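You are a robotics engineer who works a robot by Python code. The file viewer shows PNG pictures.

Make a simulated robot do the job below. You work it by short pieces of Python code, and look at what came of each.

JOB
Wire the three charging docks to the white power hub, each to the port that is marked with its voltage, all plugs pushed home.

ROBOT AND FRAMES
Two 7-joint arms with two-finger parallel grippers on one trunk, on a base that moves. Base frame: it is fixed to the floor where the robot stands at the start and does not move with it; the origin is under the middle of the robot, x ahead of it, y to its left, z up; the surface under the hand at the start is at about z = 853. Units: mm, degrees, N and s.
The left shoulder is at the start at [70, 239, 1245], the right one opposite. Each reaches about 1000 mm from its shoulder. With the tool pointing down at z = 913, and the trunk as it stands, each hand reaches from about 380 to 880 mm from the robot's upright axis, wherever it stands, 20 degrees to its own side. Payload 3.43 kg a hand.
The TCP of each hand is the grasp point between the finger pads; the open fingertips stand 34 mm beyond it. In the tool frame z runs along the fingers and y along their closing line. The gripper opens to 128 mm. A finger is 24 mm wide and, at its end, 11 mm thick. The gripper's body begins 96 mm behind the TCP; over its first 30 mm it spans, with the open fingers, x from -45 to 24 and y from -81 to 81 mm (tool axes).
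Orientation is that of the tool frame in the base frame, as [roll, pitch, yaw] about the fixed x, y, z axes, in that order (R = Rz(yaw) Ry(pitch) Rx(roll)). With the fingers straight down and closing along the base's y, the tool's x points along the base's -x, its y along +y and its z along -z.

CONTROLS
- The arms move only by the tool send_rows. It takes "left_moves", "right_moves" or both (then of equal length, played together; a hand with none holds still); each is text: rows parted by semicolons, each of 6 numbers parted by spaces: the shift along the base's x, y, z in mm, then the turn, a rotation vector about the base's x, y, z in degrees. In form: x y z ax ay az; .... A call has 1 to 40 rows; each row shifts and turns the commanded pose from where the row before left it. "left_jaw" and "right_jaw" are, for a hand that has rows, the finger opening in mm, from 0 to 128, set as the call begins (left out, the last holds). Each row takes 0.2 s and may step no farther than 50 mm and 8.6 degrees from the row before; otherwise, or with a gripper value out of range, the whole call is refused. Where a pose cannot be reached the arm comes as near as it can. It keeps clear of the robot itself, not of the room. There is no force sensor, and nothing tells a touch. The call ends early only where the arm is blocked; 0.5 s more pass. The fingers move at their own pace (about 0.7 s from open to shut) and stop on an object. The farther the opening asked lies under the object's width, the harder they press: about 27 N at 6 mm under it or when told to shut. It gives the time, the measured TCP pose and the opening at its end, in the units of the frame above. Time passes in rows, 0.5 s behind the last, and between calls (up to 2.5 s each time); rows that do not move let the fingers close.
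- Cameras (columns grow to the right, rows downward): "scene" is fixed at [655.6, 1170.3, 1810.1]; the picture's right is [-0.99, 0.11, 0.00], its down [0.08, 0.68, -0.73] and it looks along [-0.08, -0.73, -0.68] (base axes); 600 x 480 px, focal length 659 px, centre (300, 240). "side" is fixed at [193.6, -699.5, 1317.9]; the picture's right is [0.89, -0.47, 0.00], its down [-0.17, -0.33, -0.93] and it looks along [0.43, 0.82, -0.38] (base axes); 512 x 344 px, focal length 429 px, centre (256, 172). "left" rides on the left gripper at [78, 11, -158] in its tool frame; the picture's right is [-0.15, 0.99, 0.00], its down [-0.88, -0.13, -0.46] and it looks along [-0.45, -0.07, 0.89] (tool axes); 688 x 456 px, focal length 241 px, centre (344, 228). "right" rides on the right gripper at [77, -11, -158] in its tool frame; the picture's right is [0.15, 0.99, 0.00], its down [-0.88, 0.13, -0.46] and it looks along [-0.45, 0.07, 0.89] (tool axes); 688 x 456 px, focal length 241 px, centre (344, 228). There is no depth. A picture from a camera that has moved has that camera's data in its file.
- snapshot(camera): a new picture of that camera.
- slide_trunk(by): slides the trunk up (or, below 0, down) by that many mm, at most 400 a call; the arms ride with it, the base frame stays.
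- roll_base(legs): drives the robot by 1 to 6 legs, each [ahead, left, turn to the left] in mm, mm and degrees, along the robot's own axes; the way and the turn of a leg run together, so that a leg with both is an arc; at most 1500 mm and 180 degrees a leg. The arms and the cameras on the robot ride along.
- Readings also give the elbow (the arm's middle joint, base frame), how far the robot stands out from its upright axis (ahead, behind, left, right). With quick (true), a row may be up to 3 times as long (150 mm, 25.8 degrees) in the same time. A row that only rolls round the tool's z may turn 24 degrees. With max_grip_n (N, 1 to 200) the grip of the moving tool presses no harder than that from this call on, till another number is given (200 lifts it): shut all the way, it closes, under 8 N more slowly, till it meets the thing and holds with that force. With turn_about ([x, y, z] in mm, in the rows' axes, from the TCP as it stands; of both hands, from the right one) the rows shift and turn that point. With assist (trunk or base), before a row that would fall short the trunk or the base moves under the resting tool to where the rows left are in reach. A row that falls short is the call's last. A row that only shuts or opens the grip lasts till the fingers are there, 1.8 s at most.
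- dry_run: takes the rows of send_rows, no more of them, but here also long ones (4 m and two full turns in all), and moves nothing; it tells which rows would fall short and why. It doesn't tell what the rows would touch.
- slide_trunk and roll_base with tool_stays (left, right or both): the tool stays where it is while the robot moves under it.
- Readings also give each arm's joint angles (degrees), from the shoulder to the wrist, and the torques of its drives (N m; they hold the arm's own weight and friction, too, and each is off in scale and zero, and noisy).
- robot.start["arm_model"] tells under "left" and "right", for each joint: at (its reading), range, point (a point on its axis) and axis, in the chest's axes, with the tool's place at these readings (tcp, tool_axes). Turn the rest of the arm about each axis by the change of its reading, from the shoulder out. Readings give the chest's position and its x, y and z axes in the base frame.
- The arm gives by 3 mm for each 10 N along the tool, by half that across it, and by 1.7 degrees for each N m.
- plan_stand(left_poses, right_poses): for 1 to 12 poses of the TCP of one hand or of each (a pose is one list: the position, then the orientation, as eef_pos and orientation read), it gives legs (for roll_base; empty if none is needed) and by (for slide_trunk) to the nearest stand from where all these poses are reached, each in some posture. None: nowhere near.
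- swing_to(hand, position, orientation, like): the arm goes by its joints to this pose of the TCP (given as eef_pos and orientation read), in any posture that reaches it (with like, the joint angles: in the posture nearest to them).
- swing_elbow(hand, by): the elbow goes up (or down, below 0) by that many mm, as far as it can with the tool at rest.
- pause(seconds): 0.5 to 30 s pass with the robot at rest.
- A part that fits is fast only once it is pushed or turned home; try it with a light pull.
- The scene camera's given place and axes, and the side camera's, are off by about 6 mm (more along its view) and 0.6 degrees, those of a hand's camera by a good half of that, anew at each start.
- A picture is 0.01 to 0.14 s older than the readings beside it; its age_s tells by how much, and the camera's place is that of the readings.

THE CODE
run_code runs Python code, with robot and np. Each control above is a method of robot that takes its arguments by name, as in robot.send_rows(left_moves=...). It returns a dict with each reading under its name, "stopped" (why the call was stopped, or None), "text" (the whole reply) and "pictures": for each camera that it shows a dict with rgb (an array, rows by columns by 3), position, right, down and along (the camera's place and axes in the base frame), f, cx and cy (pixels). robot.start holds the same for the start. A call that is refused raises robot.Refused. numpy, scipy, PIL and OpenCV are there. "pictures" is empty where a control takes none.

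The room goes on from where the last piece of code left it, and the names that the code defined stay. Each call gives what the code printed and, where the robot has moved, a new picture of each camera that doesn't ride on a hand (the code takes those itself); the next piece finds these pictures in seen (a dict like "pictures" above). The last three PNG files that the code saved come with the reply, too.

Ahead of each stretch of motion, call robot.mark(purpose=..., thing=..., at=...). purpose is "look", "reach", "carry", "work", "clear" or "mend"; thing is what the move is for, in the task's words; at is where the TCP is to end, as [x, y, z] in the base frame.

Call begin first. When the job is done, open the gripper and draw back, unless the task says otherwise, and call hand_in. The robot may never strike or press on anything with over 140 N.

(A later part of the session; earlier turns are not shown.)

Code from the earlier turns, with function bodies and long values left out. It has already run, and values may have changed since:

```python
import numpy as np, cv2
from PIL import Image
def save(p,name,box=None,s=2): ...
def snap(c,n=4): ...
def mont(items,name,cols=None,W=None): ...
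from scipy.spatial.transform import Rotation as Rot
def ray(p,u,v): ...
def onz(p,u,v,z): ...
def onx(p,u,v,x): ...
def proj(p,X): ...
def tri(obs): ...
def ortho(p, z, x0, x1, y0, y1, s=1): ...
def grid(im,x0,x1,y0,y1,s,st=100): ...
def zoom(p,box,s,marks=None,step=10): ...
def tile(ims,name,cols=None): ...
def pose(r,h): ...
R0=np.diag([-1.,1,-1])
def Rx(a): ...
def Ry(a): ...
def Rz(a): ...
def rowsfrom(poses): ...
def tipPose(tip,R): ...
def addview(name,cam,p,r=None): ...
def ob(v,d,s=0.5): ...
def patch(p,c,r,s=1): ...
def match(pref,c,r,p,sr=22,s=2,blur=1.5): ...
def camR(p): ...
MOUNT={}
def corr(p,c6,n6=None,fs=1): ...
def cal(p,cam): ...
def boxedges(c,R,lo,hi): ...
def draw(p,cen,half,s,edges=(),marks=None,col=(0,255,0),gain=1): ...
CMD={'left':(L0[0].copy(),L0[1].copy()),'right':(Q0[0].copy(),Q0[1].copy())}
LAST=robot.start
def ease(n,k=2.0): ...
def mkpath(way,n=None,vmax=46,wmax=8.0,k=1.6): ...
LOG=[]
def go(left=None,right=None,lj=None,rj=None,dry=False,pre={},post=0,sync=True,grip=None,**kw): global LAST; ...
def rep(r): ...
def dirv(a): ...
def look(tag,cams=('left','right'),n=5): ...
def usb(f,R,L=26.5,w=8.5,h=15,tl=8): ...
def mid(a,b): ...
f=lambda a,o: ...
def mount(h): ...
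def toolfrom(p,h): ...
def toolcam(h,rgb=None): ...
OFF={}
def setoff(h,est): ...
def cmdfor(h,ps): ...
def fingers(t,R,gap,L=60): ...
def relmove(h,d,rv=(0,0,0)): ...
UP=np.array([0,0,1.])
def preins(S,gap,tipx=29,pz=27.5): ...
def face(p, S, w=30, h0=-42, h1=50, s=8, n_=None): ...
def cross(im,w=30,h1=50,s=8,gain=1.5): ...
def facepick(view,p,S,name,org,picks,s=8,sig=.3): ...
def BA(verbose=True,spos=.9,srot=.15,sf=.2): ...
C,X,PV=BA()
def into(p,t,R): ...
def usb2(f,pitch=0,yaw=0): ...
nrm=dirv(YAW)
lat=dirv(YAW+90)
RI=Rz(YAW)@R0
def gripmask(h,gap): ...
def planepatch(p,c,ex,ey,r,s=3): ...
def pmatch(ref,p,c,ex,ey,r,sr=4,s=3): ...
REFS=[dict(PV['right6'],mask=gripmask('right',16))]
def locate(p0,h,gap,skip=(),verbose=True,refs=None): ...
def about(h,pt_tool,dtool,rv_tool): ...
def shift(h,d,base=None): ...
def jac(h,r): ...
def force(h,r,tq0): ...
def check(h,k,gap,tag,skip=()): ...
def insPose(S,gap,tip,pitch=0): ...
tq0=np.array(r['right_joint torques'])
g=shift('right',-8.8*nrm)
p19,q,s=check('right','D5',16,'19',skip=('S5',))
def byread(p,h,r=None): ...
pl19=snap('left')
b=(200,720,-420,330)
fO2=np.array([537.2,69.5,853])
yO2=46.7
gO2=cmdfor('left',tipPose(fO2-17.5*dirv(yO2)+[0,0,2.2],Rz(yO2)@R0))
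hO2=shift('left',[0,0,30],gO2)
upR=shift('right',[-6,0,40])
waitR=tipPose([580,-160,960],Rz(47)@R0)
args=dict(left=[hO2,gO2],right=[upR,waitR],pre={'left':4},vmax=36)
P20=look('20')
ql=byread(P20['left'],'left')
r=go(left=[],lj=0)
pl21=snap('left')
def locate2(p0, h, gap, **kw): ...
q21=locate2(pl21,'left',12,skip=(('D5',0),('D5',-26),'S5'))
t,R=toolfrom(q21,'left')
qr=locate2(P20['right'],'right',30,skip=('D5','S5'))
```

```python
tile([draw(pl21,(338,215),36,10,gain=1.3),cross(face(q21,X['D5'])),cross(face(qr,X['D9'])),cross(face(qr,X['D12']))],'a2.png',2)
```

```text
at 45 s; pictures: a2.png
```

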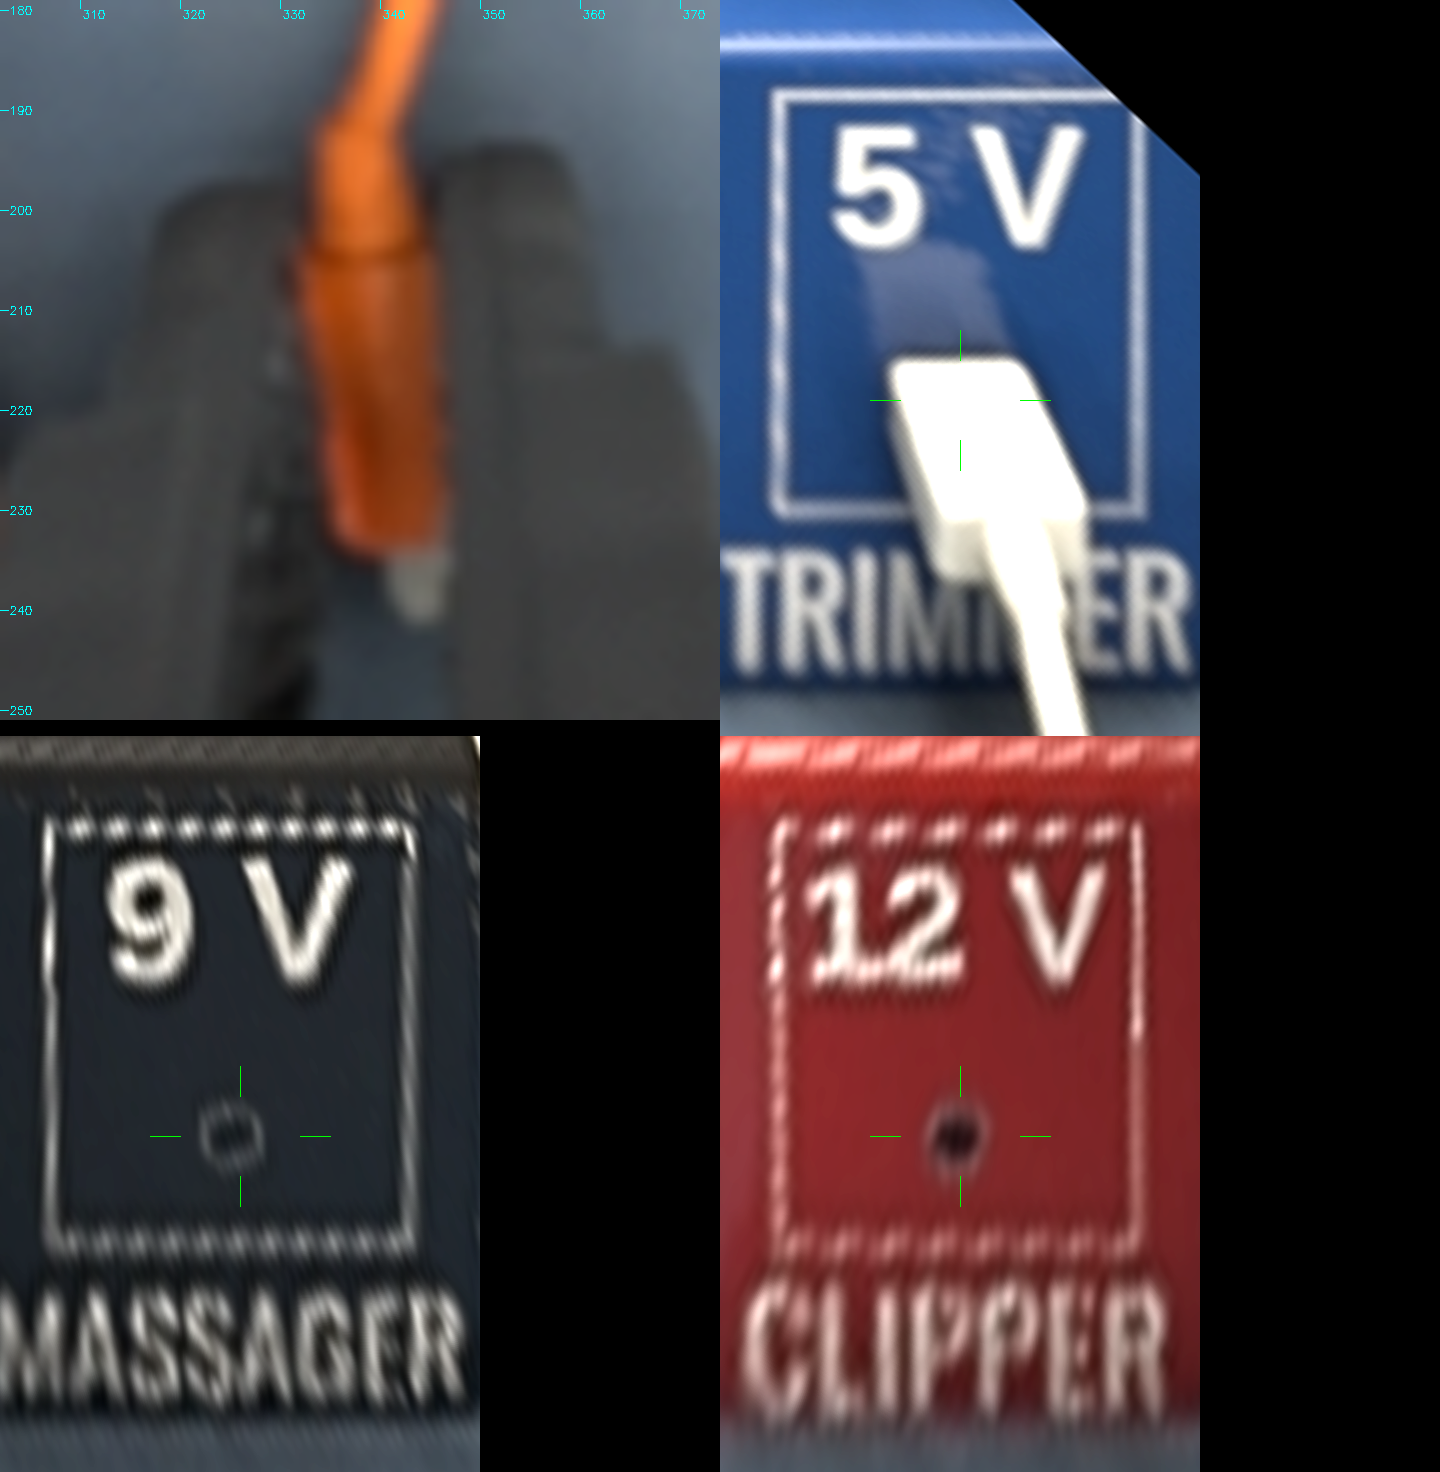

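```python
X['D9']=X['D9']+1.0*lat
REFS=[r_ for r_ in REFS]
tcl=toolcam('left'); print(onz(tcl,344,241.3,30.2),onz(tcl,340.5,234,24.2),onz(tcl,338.3,204.5,24.2),onz(tcl,337.5,193,28))
OFF['left']=(np.array([-1.,-1.2,1.5]),np.eye(3))
pre=cmdfor('left',insPose(X['S12'],7,(-29,0,30.2)))
up=(CMD['left'][0]+[8,10,32],Rz(-4)@CMD['left'][1])
mid_=(pre[0]-45*nrm+[0,0,8],Rz(8)@pre[1])
args=dict(left=[up,mid_,pre],vmax=36)
assert 'every row' in go(dry=True,**args)['text']
robot.mark(purpose='carry',thing='orange lead, plug to the 12 V port of the hub',at=pre[0].tolist())
r=go(post=1,**args)
def check(h,k,gap,tag,skip=()):
    p=snap(h,4); addview(h+tag,h,p,LAST); q=locate2(p,h,gap,skip=skip); t,R=toolfrom(q,h); s=R.T@(X[k]-t)
    print(k,'in tool',s,'rot',Rot.from_matrix(R@RI.T).as_rotvec(degrees=True),'px',proj(q,X[k])); return p,q,s
SK=[('S5',0),('S5',-26),('D5',0),('D5',-26)]
p22,q,s=check('left','S12',12,'22',skip=SK)
pr22=snap('right')
tile([draw(p22,(340,222),34,11,gain=1.3),draw(pl21,(340,222),34,11,gain=1.3)],'a.png',2)
save(p22,'l.png',s=1.5); save(pr22,'r.png',s=1.5)
```

```text
[-29.94  -1.1   30.2 ] [-19.04  -2.51  24.2 ] [ 7.44 -0.21 24.2 ] [15.67  0.39 28.  ]
9 rows: every row is in reach
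10 rows; t 47.7 stopped None
  left [666.  114.3 921.2] err [ 0.43  0.12 -0.29] [ 0.27 -0.33  0.12] gap 10.9 q [90.9, 23.8, -104.8, 85.4, 91.5, -75.6, 55.9]
  right [ 579.8 -162.5  994.7] err [-0.2 -2.5  0.7] [-0.28 -0.15 -0.2 ] gap 30.0 q [109.9, 31.9, -120.0, 107.6, -79.3, 67.3, -157.6]
locate left 9 ['D5', 'S3', 'S9'] rms 0.38 corr [-0.42 -0.61  1.27 -0.18 -0.04  0.02]
S12 in tool [-34.87  -0.95  29.89] rot [ 0.09 -0.37  0.14] px [344.97 246.19]
at 48 s; pictures: scene, side, a.png, l.png, r.png
```

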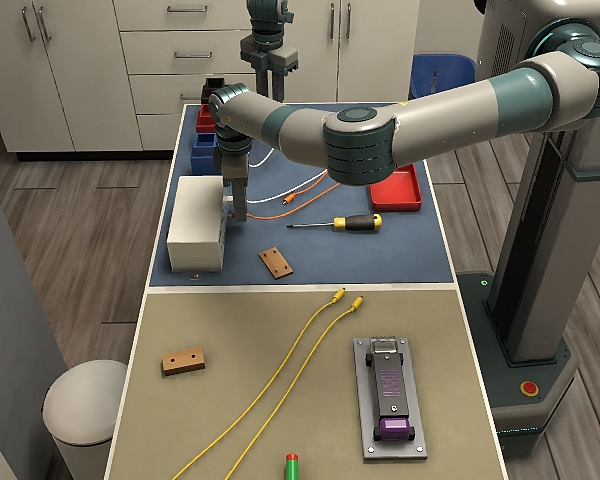

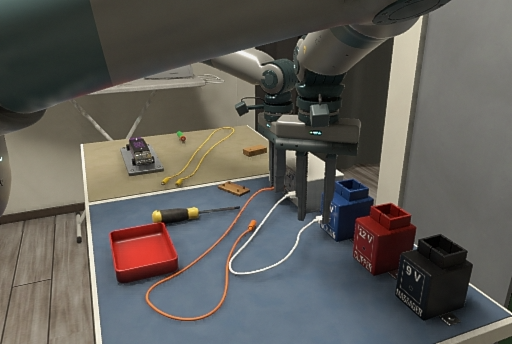

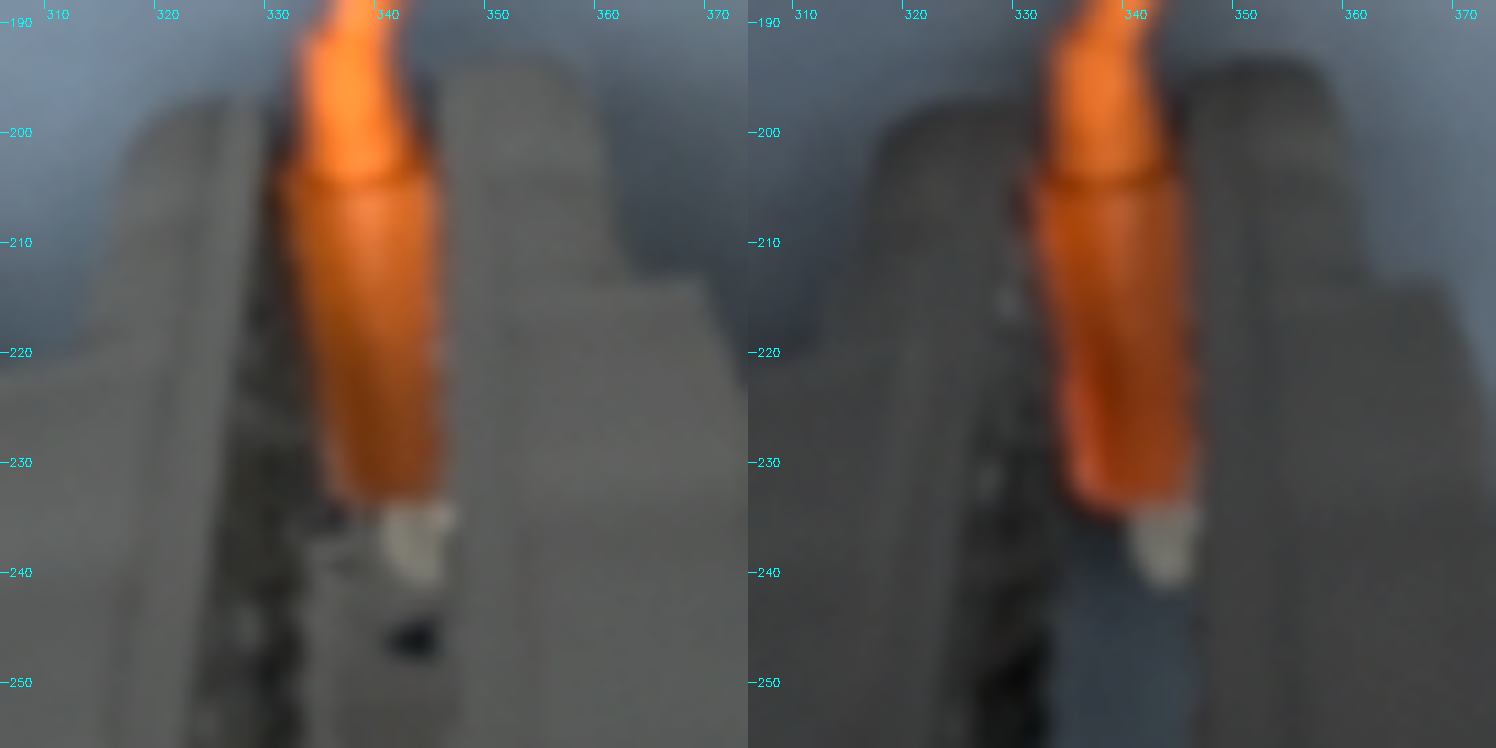

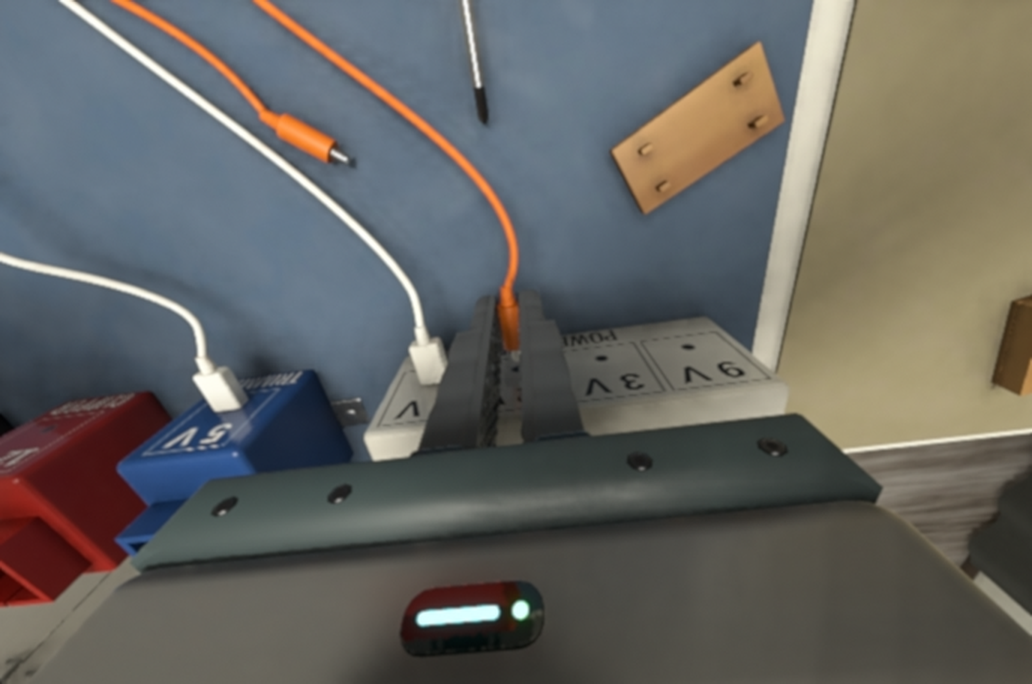

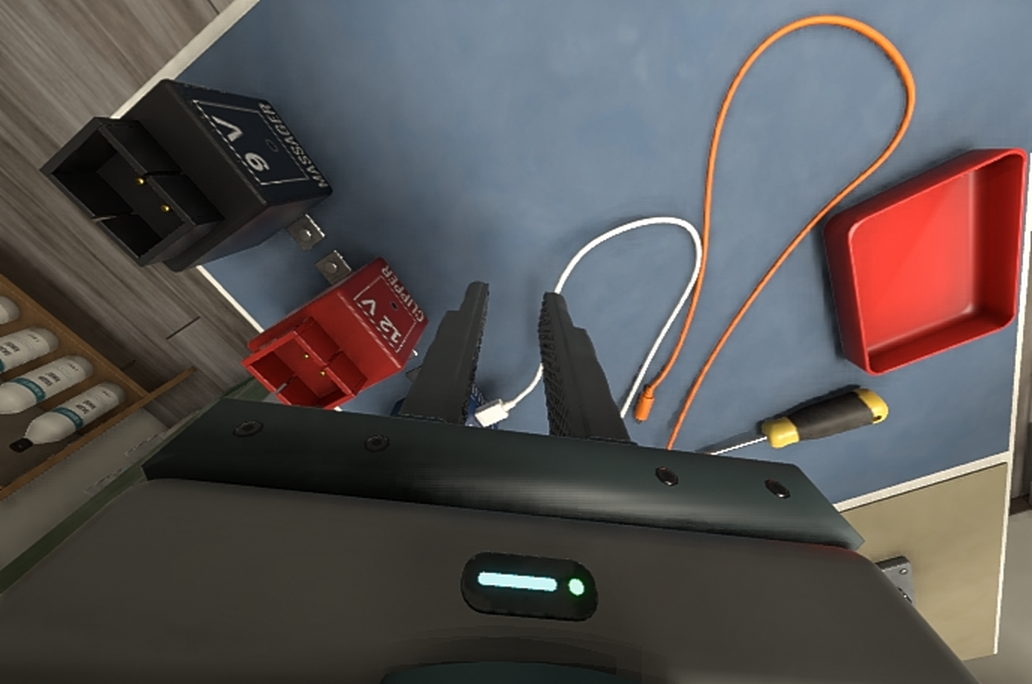

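```python
REFL=[dict(q,mask=gripmask('left',12))]; REFS0=list(REFS); REFS=REFL+REFS0
r=go(left=[relmove('left',(-6,-.3,-.2))],vmax=3.5,post=1); tq0=np.array(r['left_joint torques'])
p23,q,s=check('left','S12',12,'23',skip=SK)
tile([draw(p23,(340,228),26,14,gain=1.6)],'a.png')
```

```text
3 rows; t 49.1 stopped None
  left [672.2 112.4 923.1] err [ 0.69 -0.92  1.41] [ 0.27 -0.33  0.02] gap 10.9 q [90.8, 23.4, -104.6, 84.2, 91.7, -75.8, 55.1]
  right [ 580.  -162.6  994.5] err [ 0.  -2.6  0.5] [-0.28 -0.15 -0.2 ] gap 30.0 q [109.9, 31.9, -120.0, 107.6, -79.3, 67.3, -157.6]
locate left 13 ['D12', 'D5', 'S3', 'S9'] rms 0.38 corr [-0.96  0.54 -0.   -0.16 -0.02  0.04]
S12 in tool [-29.17  -0.69  30.47] rot [ 0.11 -0.35  0.06] px [344.32 240.34]
at 49 s; pictures: scene, side, a.png
```

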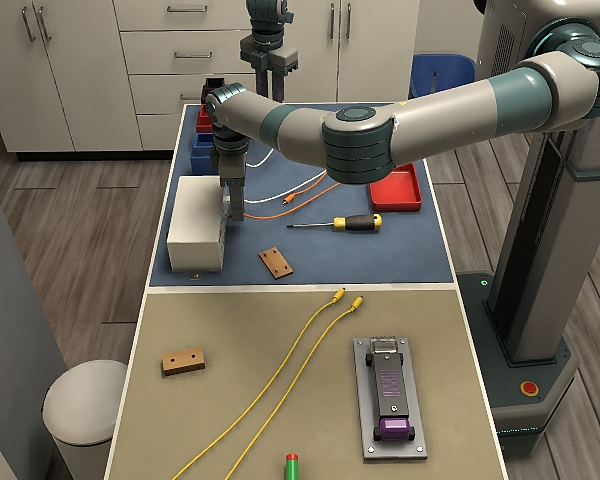

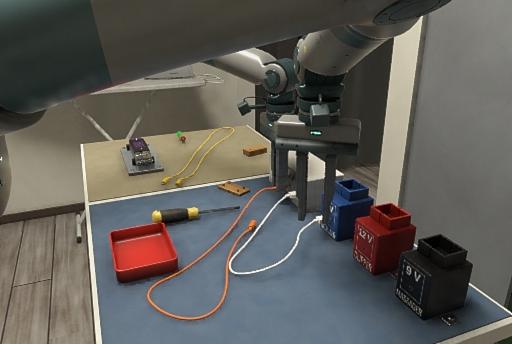

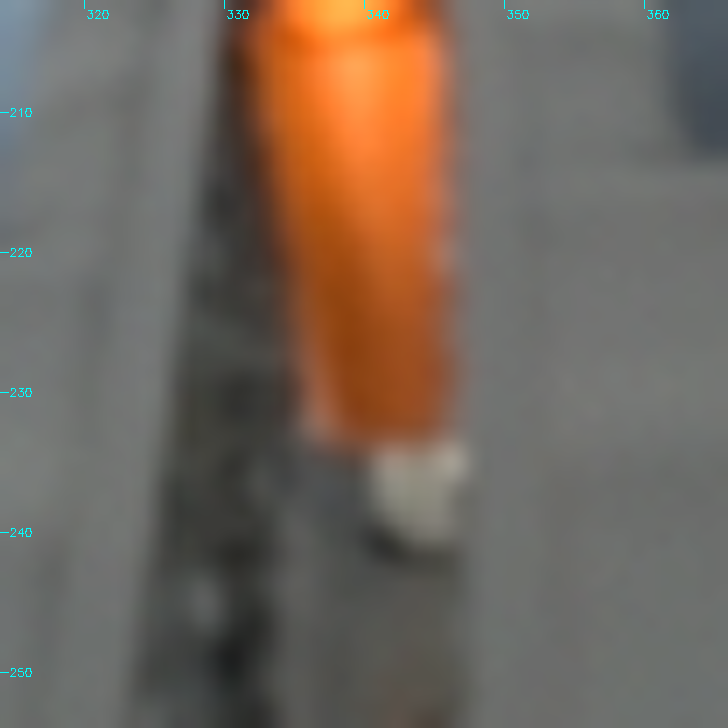

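```python
w1=shift('left',2.0*nrm-.4*lat-.2*UP); w2=shift('left',15.2*nrm-.4*lat-.2*UP)
robot.mark(purpose='work',thing='orange lead, plug into the 12 V port of the hub',at=w2[0].tolist())
r=go(left=[w1,w2],vmax=2.8,post=1); print('F',force('left',r,tq0))
p24,q,s=check('left','S12',12,'24',skip=SK)
tile([draw(p24,(340,222),30,13,gain=1.6),draw(p23,(340,222),30,13,gain=1.6)],'a.png')
```

```text
8 rows; t 51.0 stopped None
  left [681.8 110.7 920.8] err [-4.81 -0.79 -0.69] [0.34 0.37 0.02] gap 10.9 q [90.3, 22.0, -104.1, 80.5, 92.6, -76.6, 52.7]
  right [ 579.5 -162.4  994.6] err [-0.5 -2.4  0.6] [-0.28 -0.15 -0.2 ] gap 30.0 q [109.8, 31.8, -120.0, 107.4, -79.2, 67.3, -157.8]
F [ 9.28 -2.5  -2.  ]
locate left 12 ['D12', 'D5', 'S3', 'S9'] rms 0.24 corr [-0.71  0.35  2.32 -0.01 -0.06  0.15]
S12 in tool [-19.54   0.15  30.21] rot [0.32 0.31 0.17] px [343.68 230.79]
at 51 s; pictures: scene, side, a.png
```

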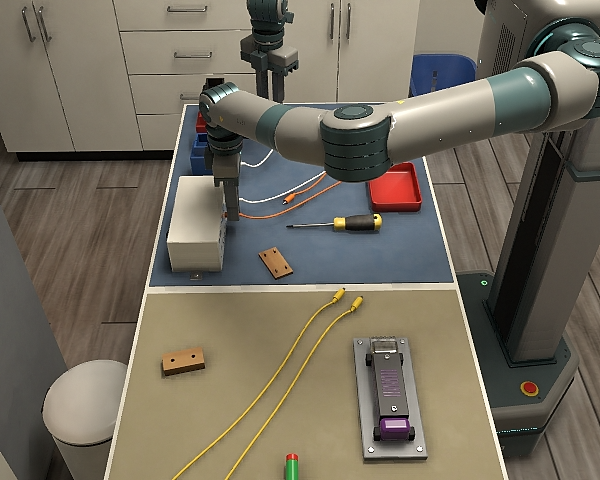

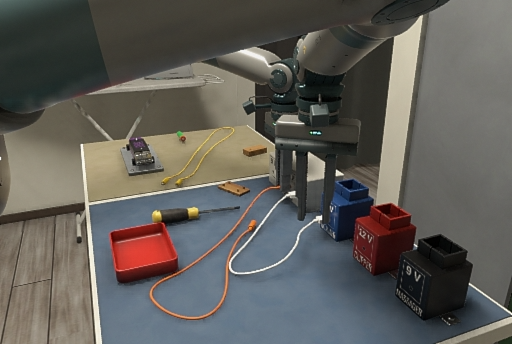

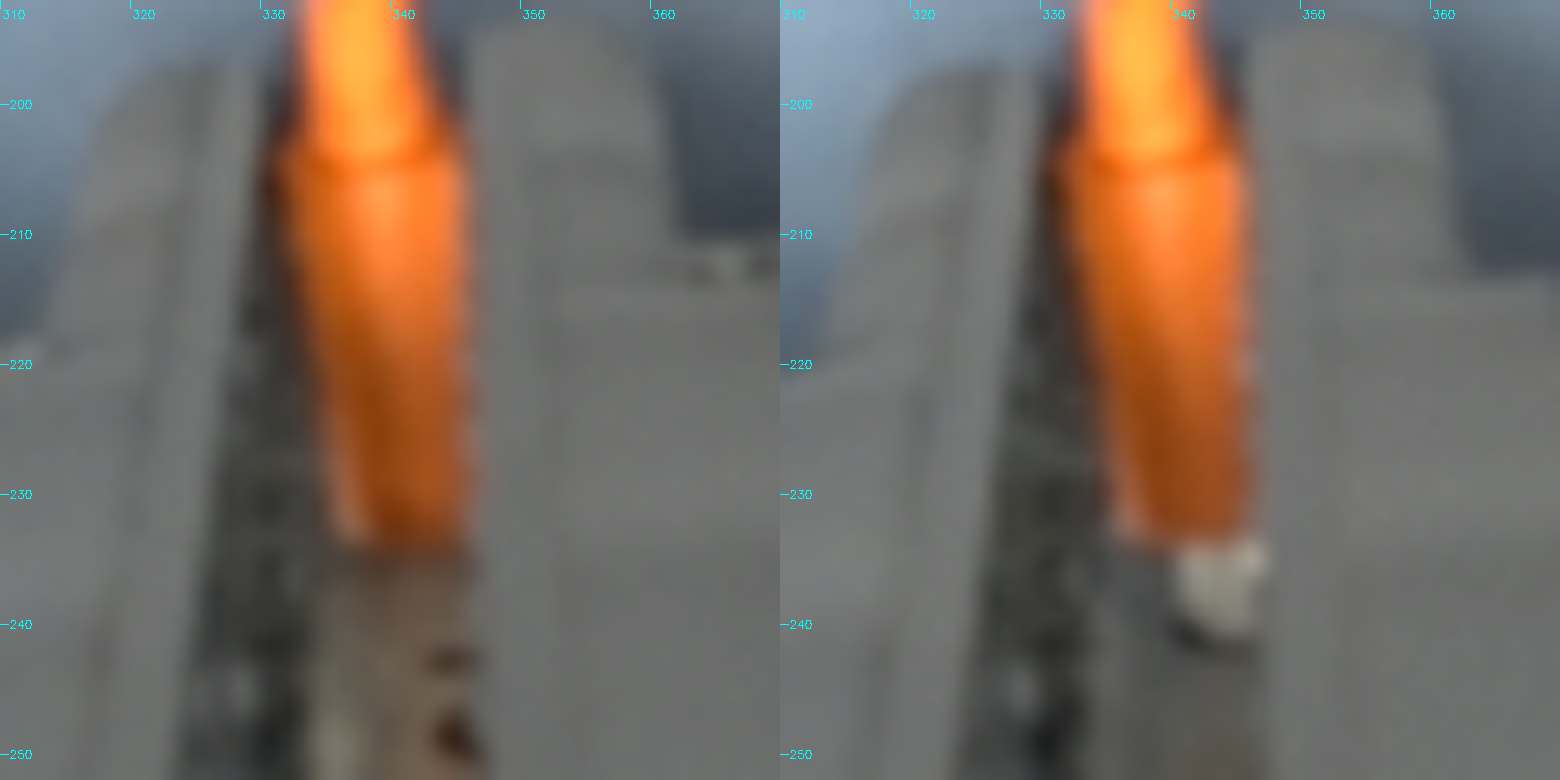

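```python
g=shift('left',-9.3*nrm)
robot.mark(purpose='work',thing='orange lead, light pull at the hub',at=g[0].tolist())
r=go(left=[g],vmax=3.5,post=1); print('F',force('left',r,tq0))
p25,q,s=check('left','S12',12,'25',skip=SK)
b=(490,640,-40,130)
pr25=snap('right'); qr=locate2(pr25,'right',30,skip=SK)
tile([grid(ortho(q,859,*b,5),*b,5,20),grid(ortho(qr,859,*b,5),*b,5,20)],'a.png',2)
b=(380,880,150,800)
Image.fromarray(grid(ortho(cal(seen['scene'],'scene'),859,*b,2),*b,2)).save('b.png')
```

```text
5 rows; t 52.3 stopped None
  left [679.7 112.4 923.3] err [2.35 0.04 1.81] [ 0.04 -0.61  0.02] gap 10.9 q [90.6, 23.1, -104.1, 83.2, 91.3, -75.8, 54.6]
  right [ 580.1 -164.3  993.4] err [ 0.1 -4.3 -0.6] [-0.28 -0.15 -0.2 ] gap 30.0 q [110.0, 32.0, -120.0, 107.8, -79.3, 67.3, -157.5]
F [-10.33   1.33   6.54]
locate left 13 ['D12', 'D5', 'S3', 'S9'] rms 0.63 corr [-1.24 -0.82 -0.5  -0.02 -0.02  0.09]
S12 in tool [-21.71  -0.01  30.24] rot [ 0.03 -0.62  0.11] px [343.87 232.99]
locate right 7 ['D12', 'D9'] rms 0.11 corr [0.58 2.02 0.46 0.07 0.01 0.05]
at 52 s; pictures: scene, side, a.png, b.png
```

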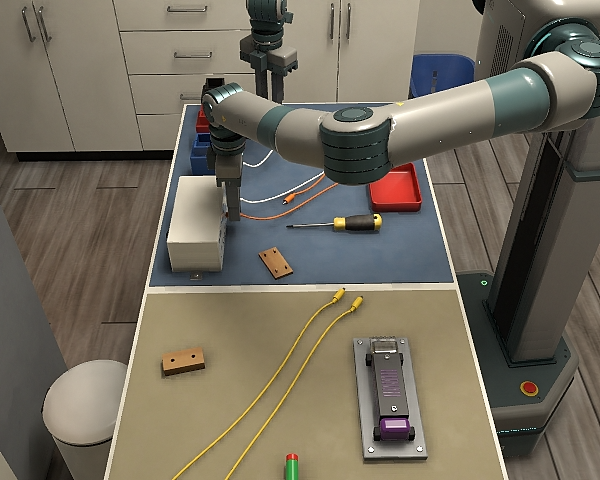

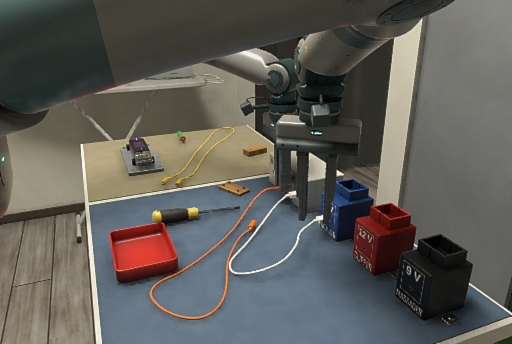

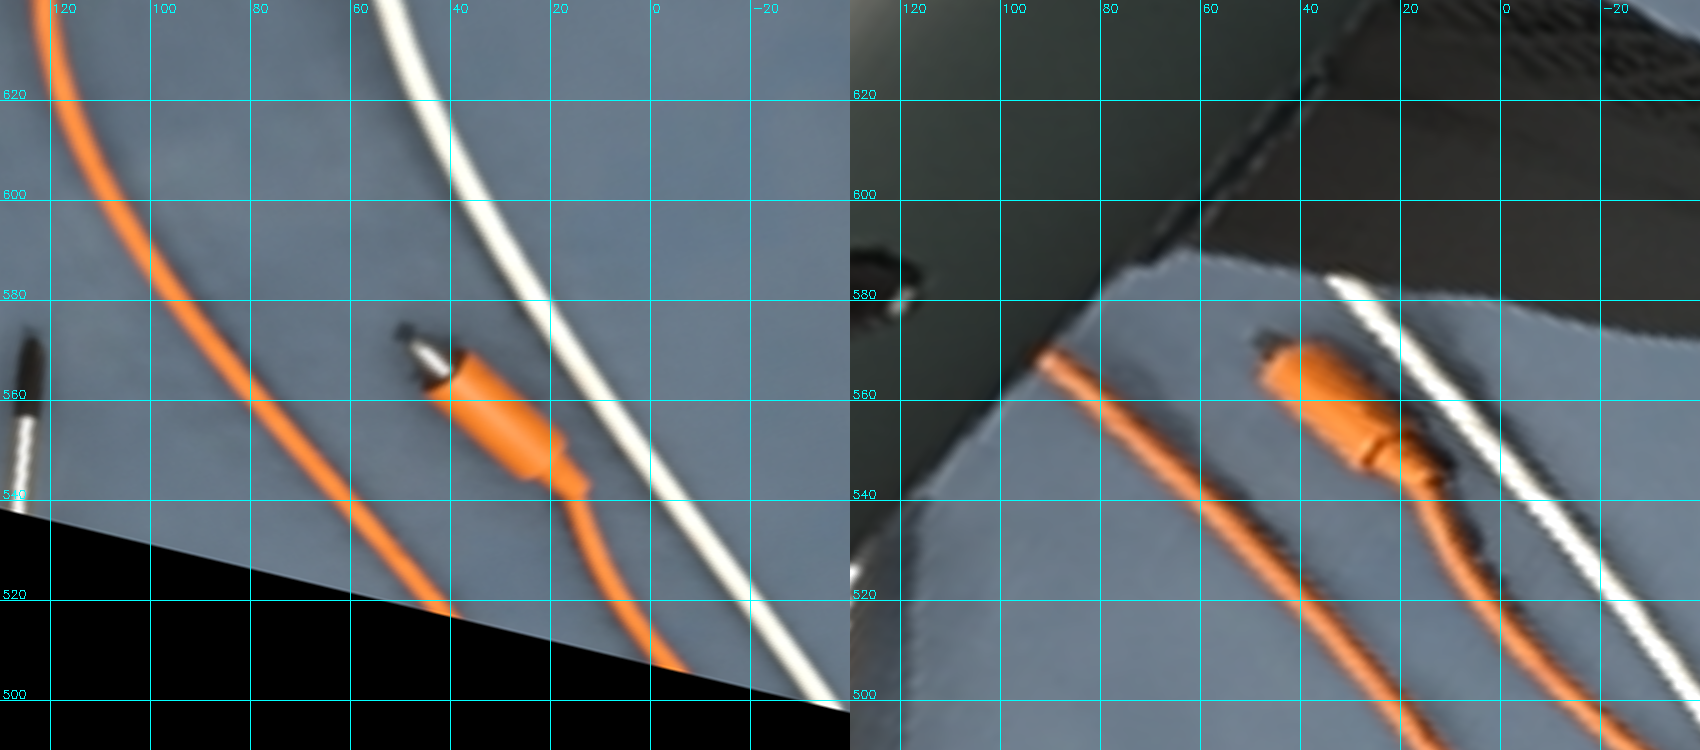

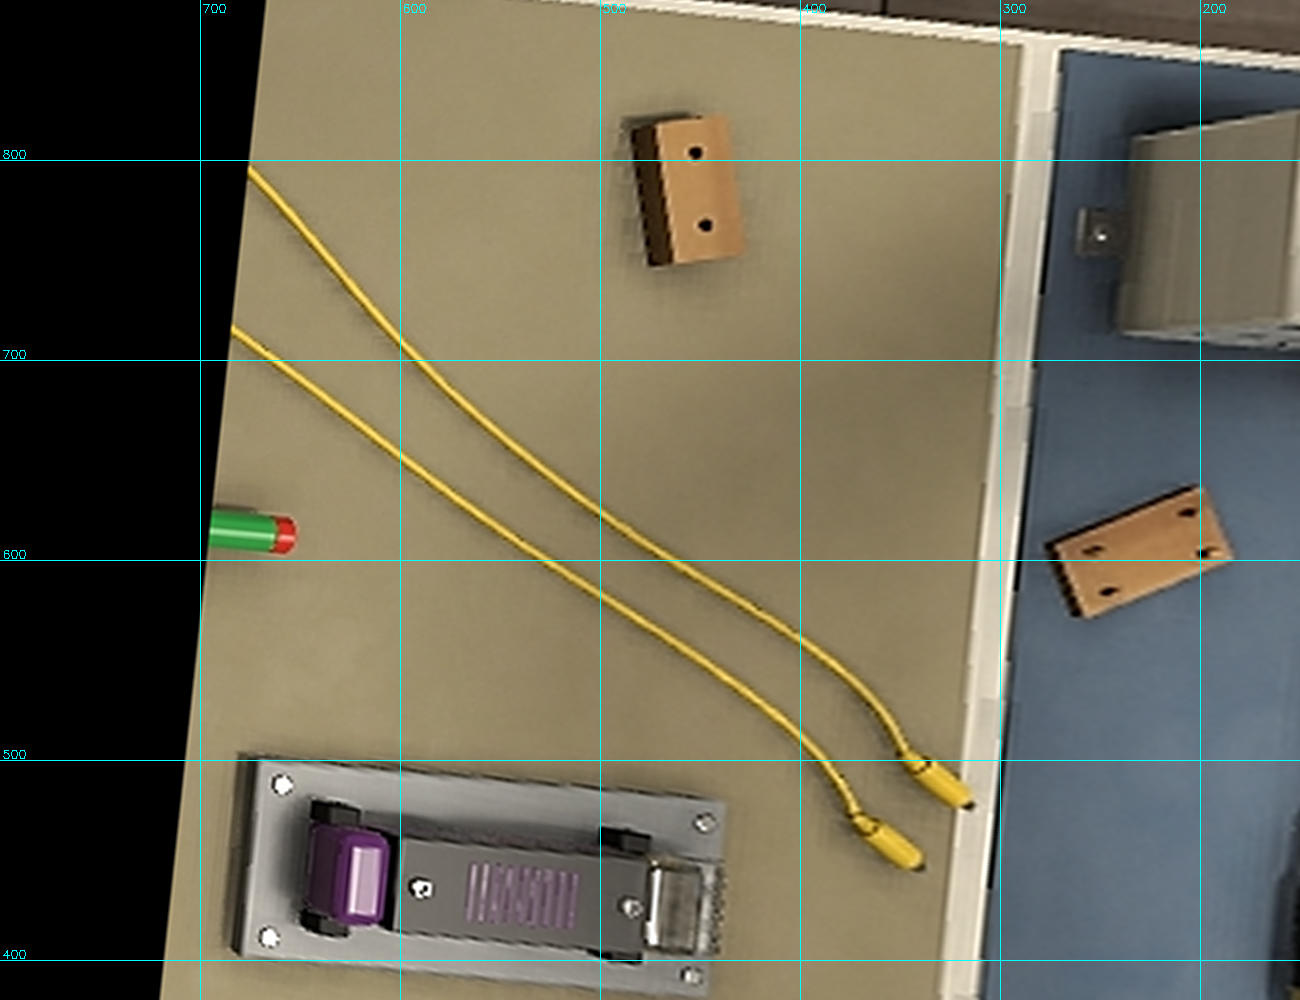

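```python
tile([draw(p24,(340,218),30,13,gain=1.6),draw(p25,(340,218),30,13,gain=1.6)],'a.png')
for c,rr in LOG[-4:]: print(rr['left_joint torques'],rr['left_eef_pos'])
```

```text
[27.28, 1.17, 9.04, -0.09, -0.08, 0.0, -0.18] [666.0, 114.3, 921.2]
[27.75, 1.83, 8.87, -0.57, -0.1, -0.1, -0.14] [672.2, 112.4, 923.1]
[30.04, 0.67, 9.97, -3.33, -1.69, 1.69, -0.12] [681.8, 110.7, 920.8]
[27.92, 1.7, 9.56, 2.9, 1.75, -1.75, -0.13] [679.7, 112.4, 923.3]
at 52 s; pictures: a.png
```

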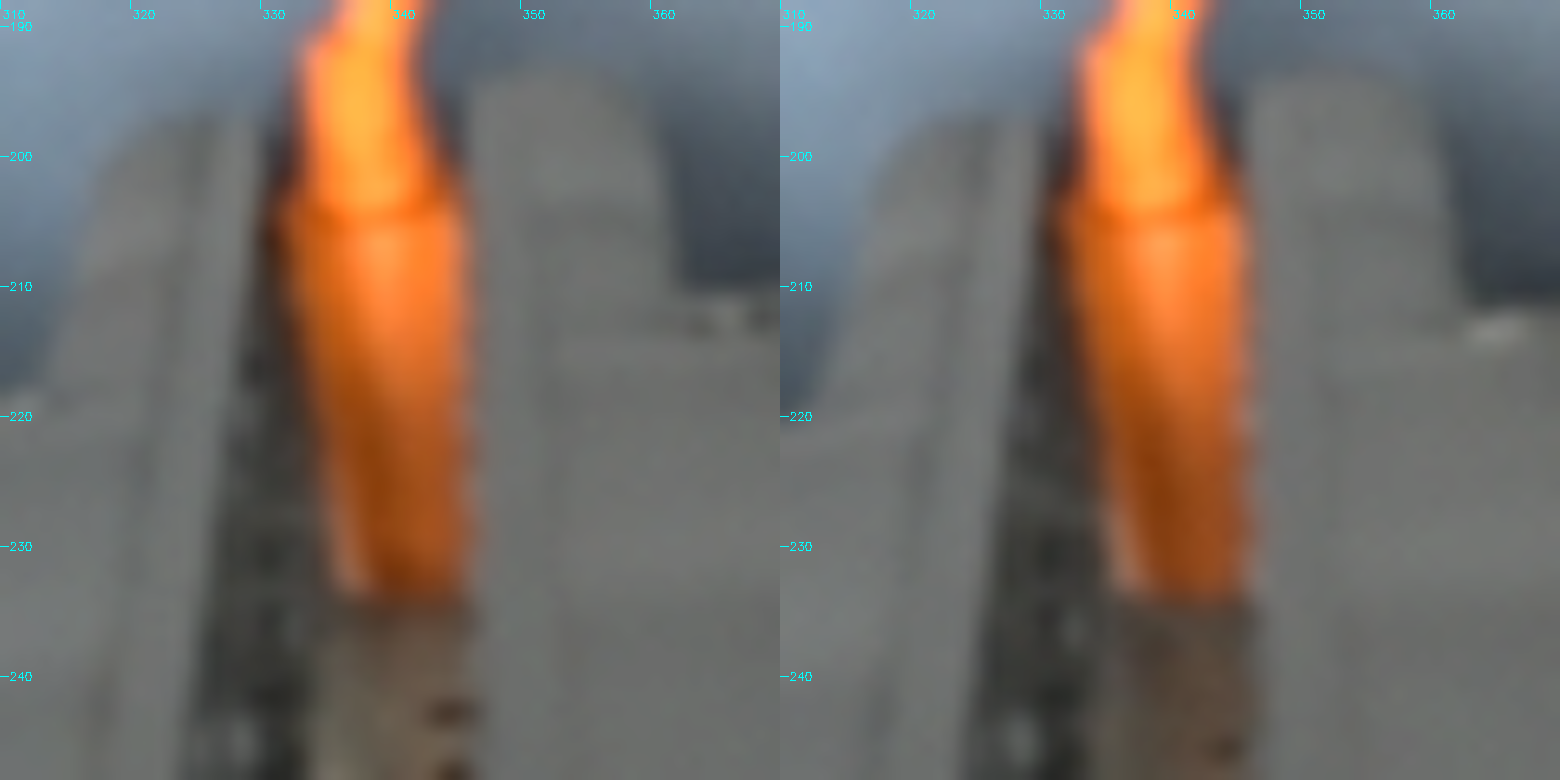

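```python
g=shift('left',13.8*nrm)
robot.mark(purpose='work',thing='orange lead, plug into the 12 V port of the hub',at=g[0].tolist())
r=go(left=[g],vmax=3.5,post=1); print('F',force('left',r,tq0),r['left_joint torques'])
p26,q,s=check('left','S12',12,'26',skip=SK)
tile([draw(p24,(340,218),30,13,gain=1.6),draw(p26,(340,218),30,13,gain=1.6)],'a.png')
```

```text
7 rows; t 53.7 stopped None
  left [683.  112.5 923. ] err [-8.09  1.44  1.51] [ 0.28  0.88 -0.08] gap 10.9 q [89.9, 21.6, -103.6, 79.3, 93.0, -77.3, 51.8]
  right [ 578.  -162.3  996. ] err [-2.  -2.3  2. ] [-0.27 -0.29 -0.2 ] gap 30.0 q [109.7, 31.8, -120.0, 107.3, -79.2, 67.3, -157.8]
F [18.65 -3.36 -1.25] [33.17, 1.6, 12.05, -6.19, -3.61, 3.2, -0.25]
locate left 12 ['D12', 'D5', 'S3', 'S9'] rms 0.29 corr [-1.35 -1.38  0.24  0.   -0.01  0.17]
S12 in tool [-19.29   0.11  30.15] rot [0.29 0.86 0.09] px [343.59 230.58]
at 54 s; pictures: scene, side, a.png
```

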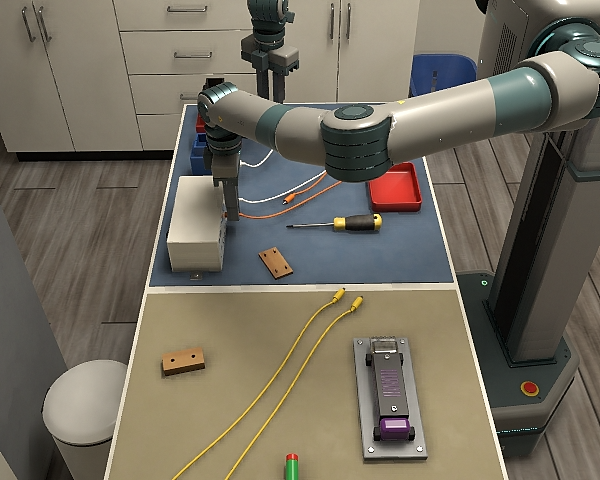

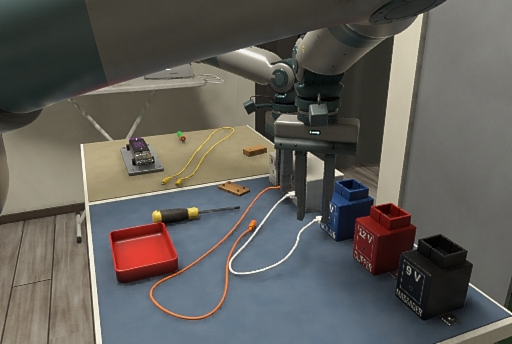

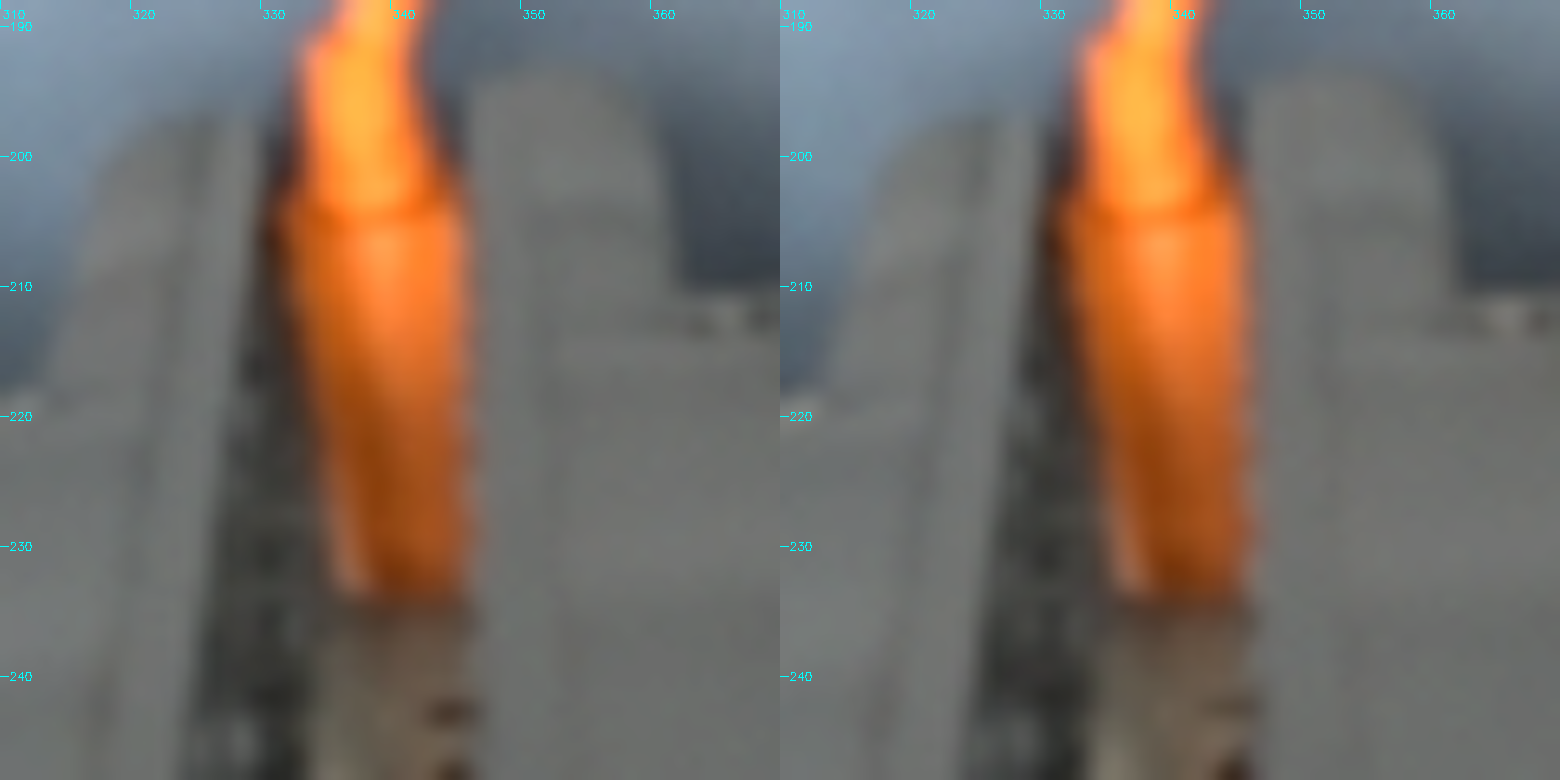

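```python
g=shift('left',-9.5*nrm)
robot.mark(purpose='work',thing='orange lead, light pull at the hub',at=g[0].tolist())
r=go(left=[g],vmax=3.5,post=1); print('F',force('left',r,tq0),r['left_joint torques'])
p27,q,s=check('left','S12',12,'27',skip=SK)
```

```text
6 rows; t 55.2 stopped None
  left [682.5 112.5 922.6] err [0.87 0.54 1.11] [ 0.2  -0.02  0.02] gap 11.0 q [90.5, 22.4, -104.3, 81.4, 92.3, -76.1, 53.3]
  right [ 580.3 -162.5  995.3] err [ 0.3 -2.5  1.3] [-0.28 -0.15 -0.1 ] gap 30.0 q [109.8, 31.9, -120.0, 107.6, -79.4, 67.3, -157.6]
F [-0.4  -1.05  2.71] [30.44, 0.7, 9.43, 0.34, -0.13, 0.15, -0.08]
locate left 11 ['D12', 'D5', 'S3', 'S9'] rms 0.14 corr [-1.49 -1.48  0.45  0.02 -0.05  0.09]
S12 in tool [-19.43   0.24  30.27] rot [ 0.22 -0.06  0.11] px [343.77 230.63]
at 55 s; pictures: scene, side
```

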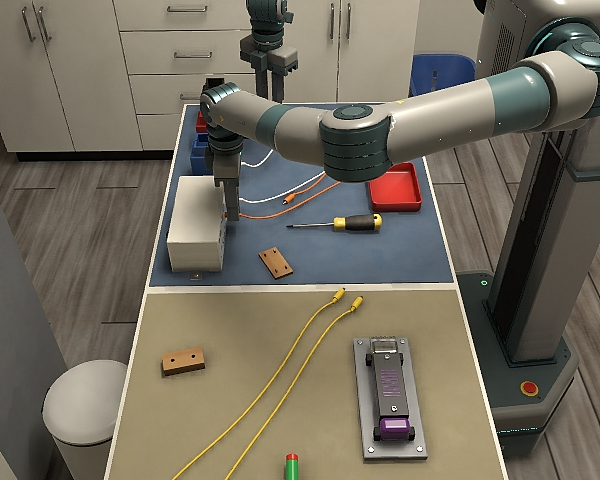

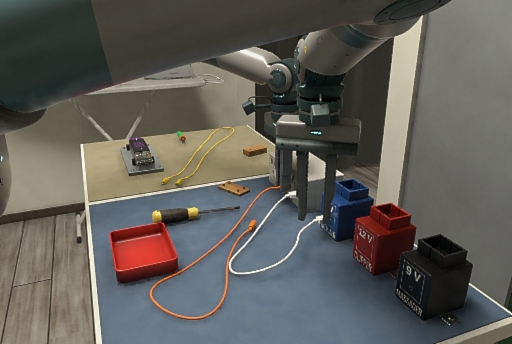

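```python
r=go(left=[shift('left',-1.1*nrm)],post=1); print('F',force('left',r,tq0),r['left_joint torques'])
p28,q,s=check('left','S12',12,'28',skip=SK)
```

```text
2 rows; t 55.7 stopped None
  left [681.7 112.4 923. ] err [1.17 0.34 1.51] [ 0.18 -0.22  0.02] gap 11.0 q [90.6, 22.5, -104.4, 81.8, 92.1, -75.9, 53.5]
  right [ 580.3 -162.4  995. ] err [ 0.3 -2.4  1. ] [-0.28 -0.15 -0.1 ] gap 30.0 q [109.8, 31.9, -120.0, 107.6, -79.4, 67.2, -157.6]
F [-2.8   0.55  4.48] [29.88, 1.89, 9.7, 0.57, 0.24, -0.56, -0.14]
locate left 11 ['D12', 'D5', 'S3', 'S9'] rms 0.26 corr [-0.85 -1.35  0.01  0.03 -0.01  0.09]
S12 in tool [-19.49   0.23  30.29] rot [ 0.21 -0.23  0.11] px [343.76 230.69]
at 56 s; pictures: scene, side
```

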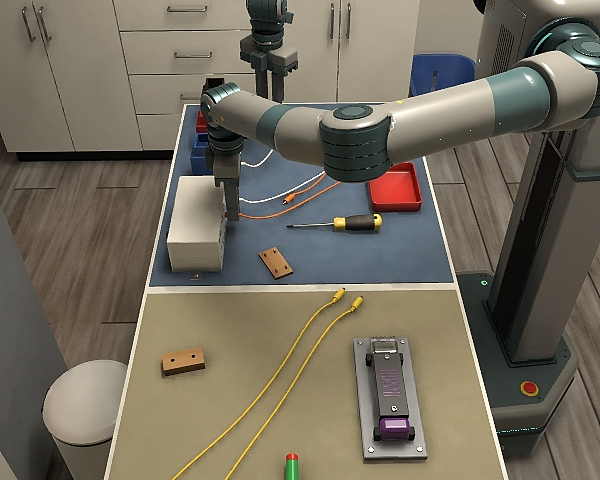

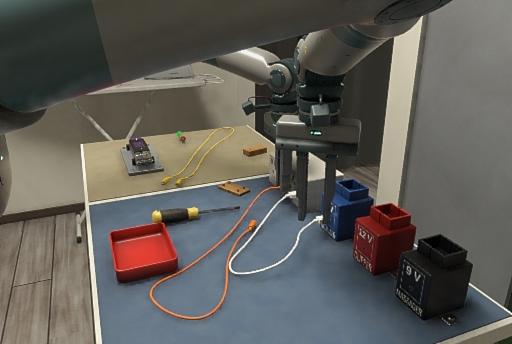

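```python
r=go(left=[shift('left',-1.7*nrm)],post=2); print('F',force('left',r,tq0),r['left_joint torques'])
p29,q,s=check('left','S12',12,'29',skip=SK)
p29,q,s=check('left','S12',12,'29',skip=SK)
```

```text
3 rows; t 56.4 stopped None
  left [681.5 112.6 922.9] err [2.66 0.38 1.41] [ 0.15 -0.52 -0.08] gap 11.0 q [90.6, 22.8, -104.4, 82.5, 91.7, -75.5, 53.9]
  right [ 580.6 -162.7  994.9] err [ 0.6 -2.7  0.9] [-0.21 -0.08 -0.1 ] gap 30.0 q [109.8, 31.9, -120.0, 107.7, -79.4, 67.2, -157.5]
F [-8.04  1.72  4.63] [28.26, 2.17, 8.63, 2.23, 1.2, -1.47, -0.04]
locate left 11 ['D12', 'D5', 'S3', 'S9'] rms 0.21 corr [-0.93 -1.48  0.11 -0.05  0.02  0.12]
S12 in tool [-19.63   0.25  30.38] rot [ 0.1  -0.5   0.04] px [343.81 230.78]
locate left 11 ['D12', 'D5', 'S3', 'S9'] rms 0.21 corr [-0.95 -1.5   0.13 -0.04  0.02  0.13]
S12 in tool [-19.65   0.27  30.41] rot [ 0.11 -0.5   0.05] px [343.83 230.78]
at 56 s; pictures: scene, side
```

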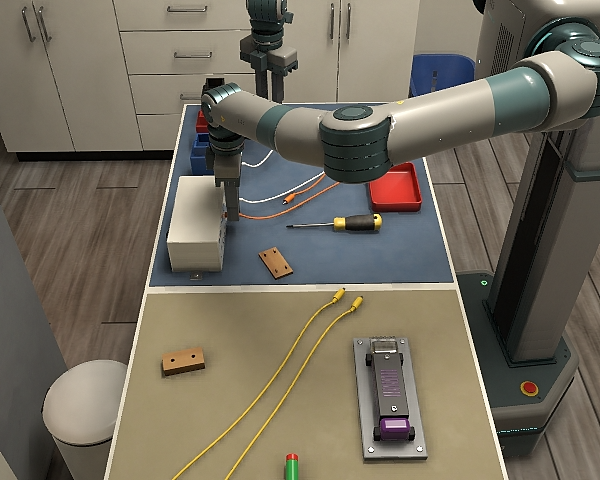

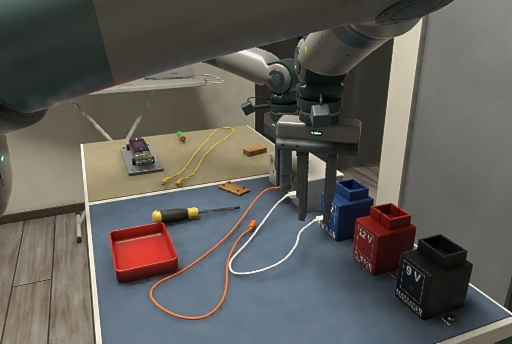

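```python
robot.mark(purpose='clear',thing='orange lead, plug in the hub',at=CMD['left'][0].tolist())
r=go(left=[],lj=28)
p30=snap('left',3); q30=locate2(p30,'left',28,skip=SK)
b=(430,530,290,390)
tile([grid(ortho(PV[v],859,*b,6),*b,6,20) for v in('left0','right0')]+[cross(face(q30,X['S12']))],'a.png',3)
```

```text
1 rows; t 57.2 stopped None
  left [679.5 112.3 922.9] err [0.66 0.08 1.41] [ 0.1  -0.01 -0.08] gap 28.0 q [90.5, 22.8, -104.3, 82.1, 92.2, -76.0, 53.4]
  right [ 580.2 -162.3  994.9] err [ 0.2 -2.3  0.9] [-0.28 -0.15 -0.1 ] gap 30.0 q [109.7, 31.9, -120.0, 107.5, -79.4, 67.2, -157.6]
locate left 11 ['D12', 'D5', 'S3', 'S9'] rms 0.48 corr [-1.2   0.25  0.85 -0.02  0.05  0.12]
at 57 s; pictures: scene, side, a.png
```

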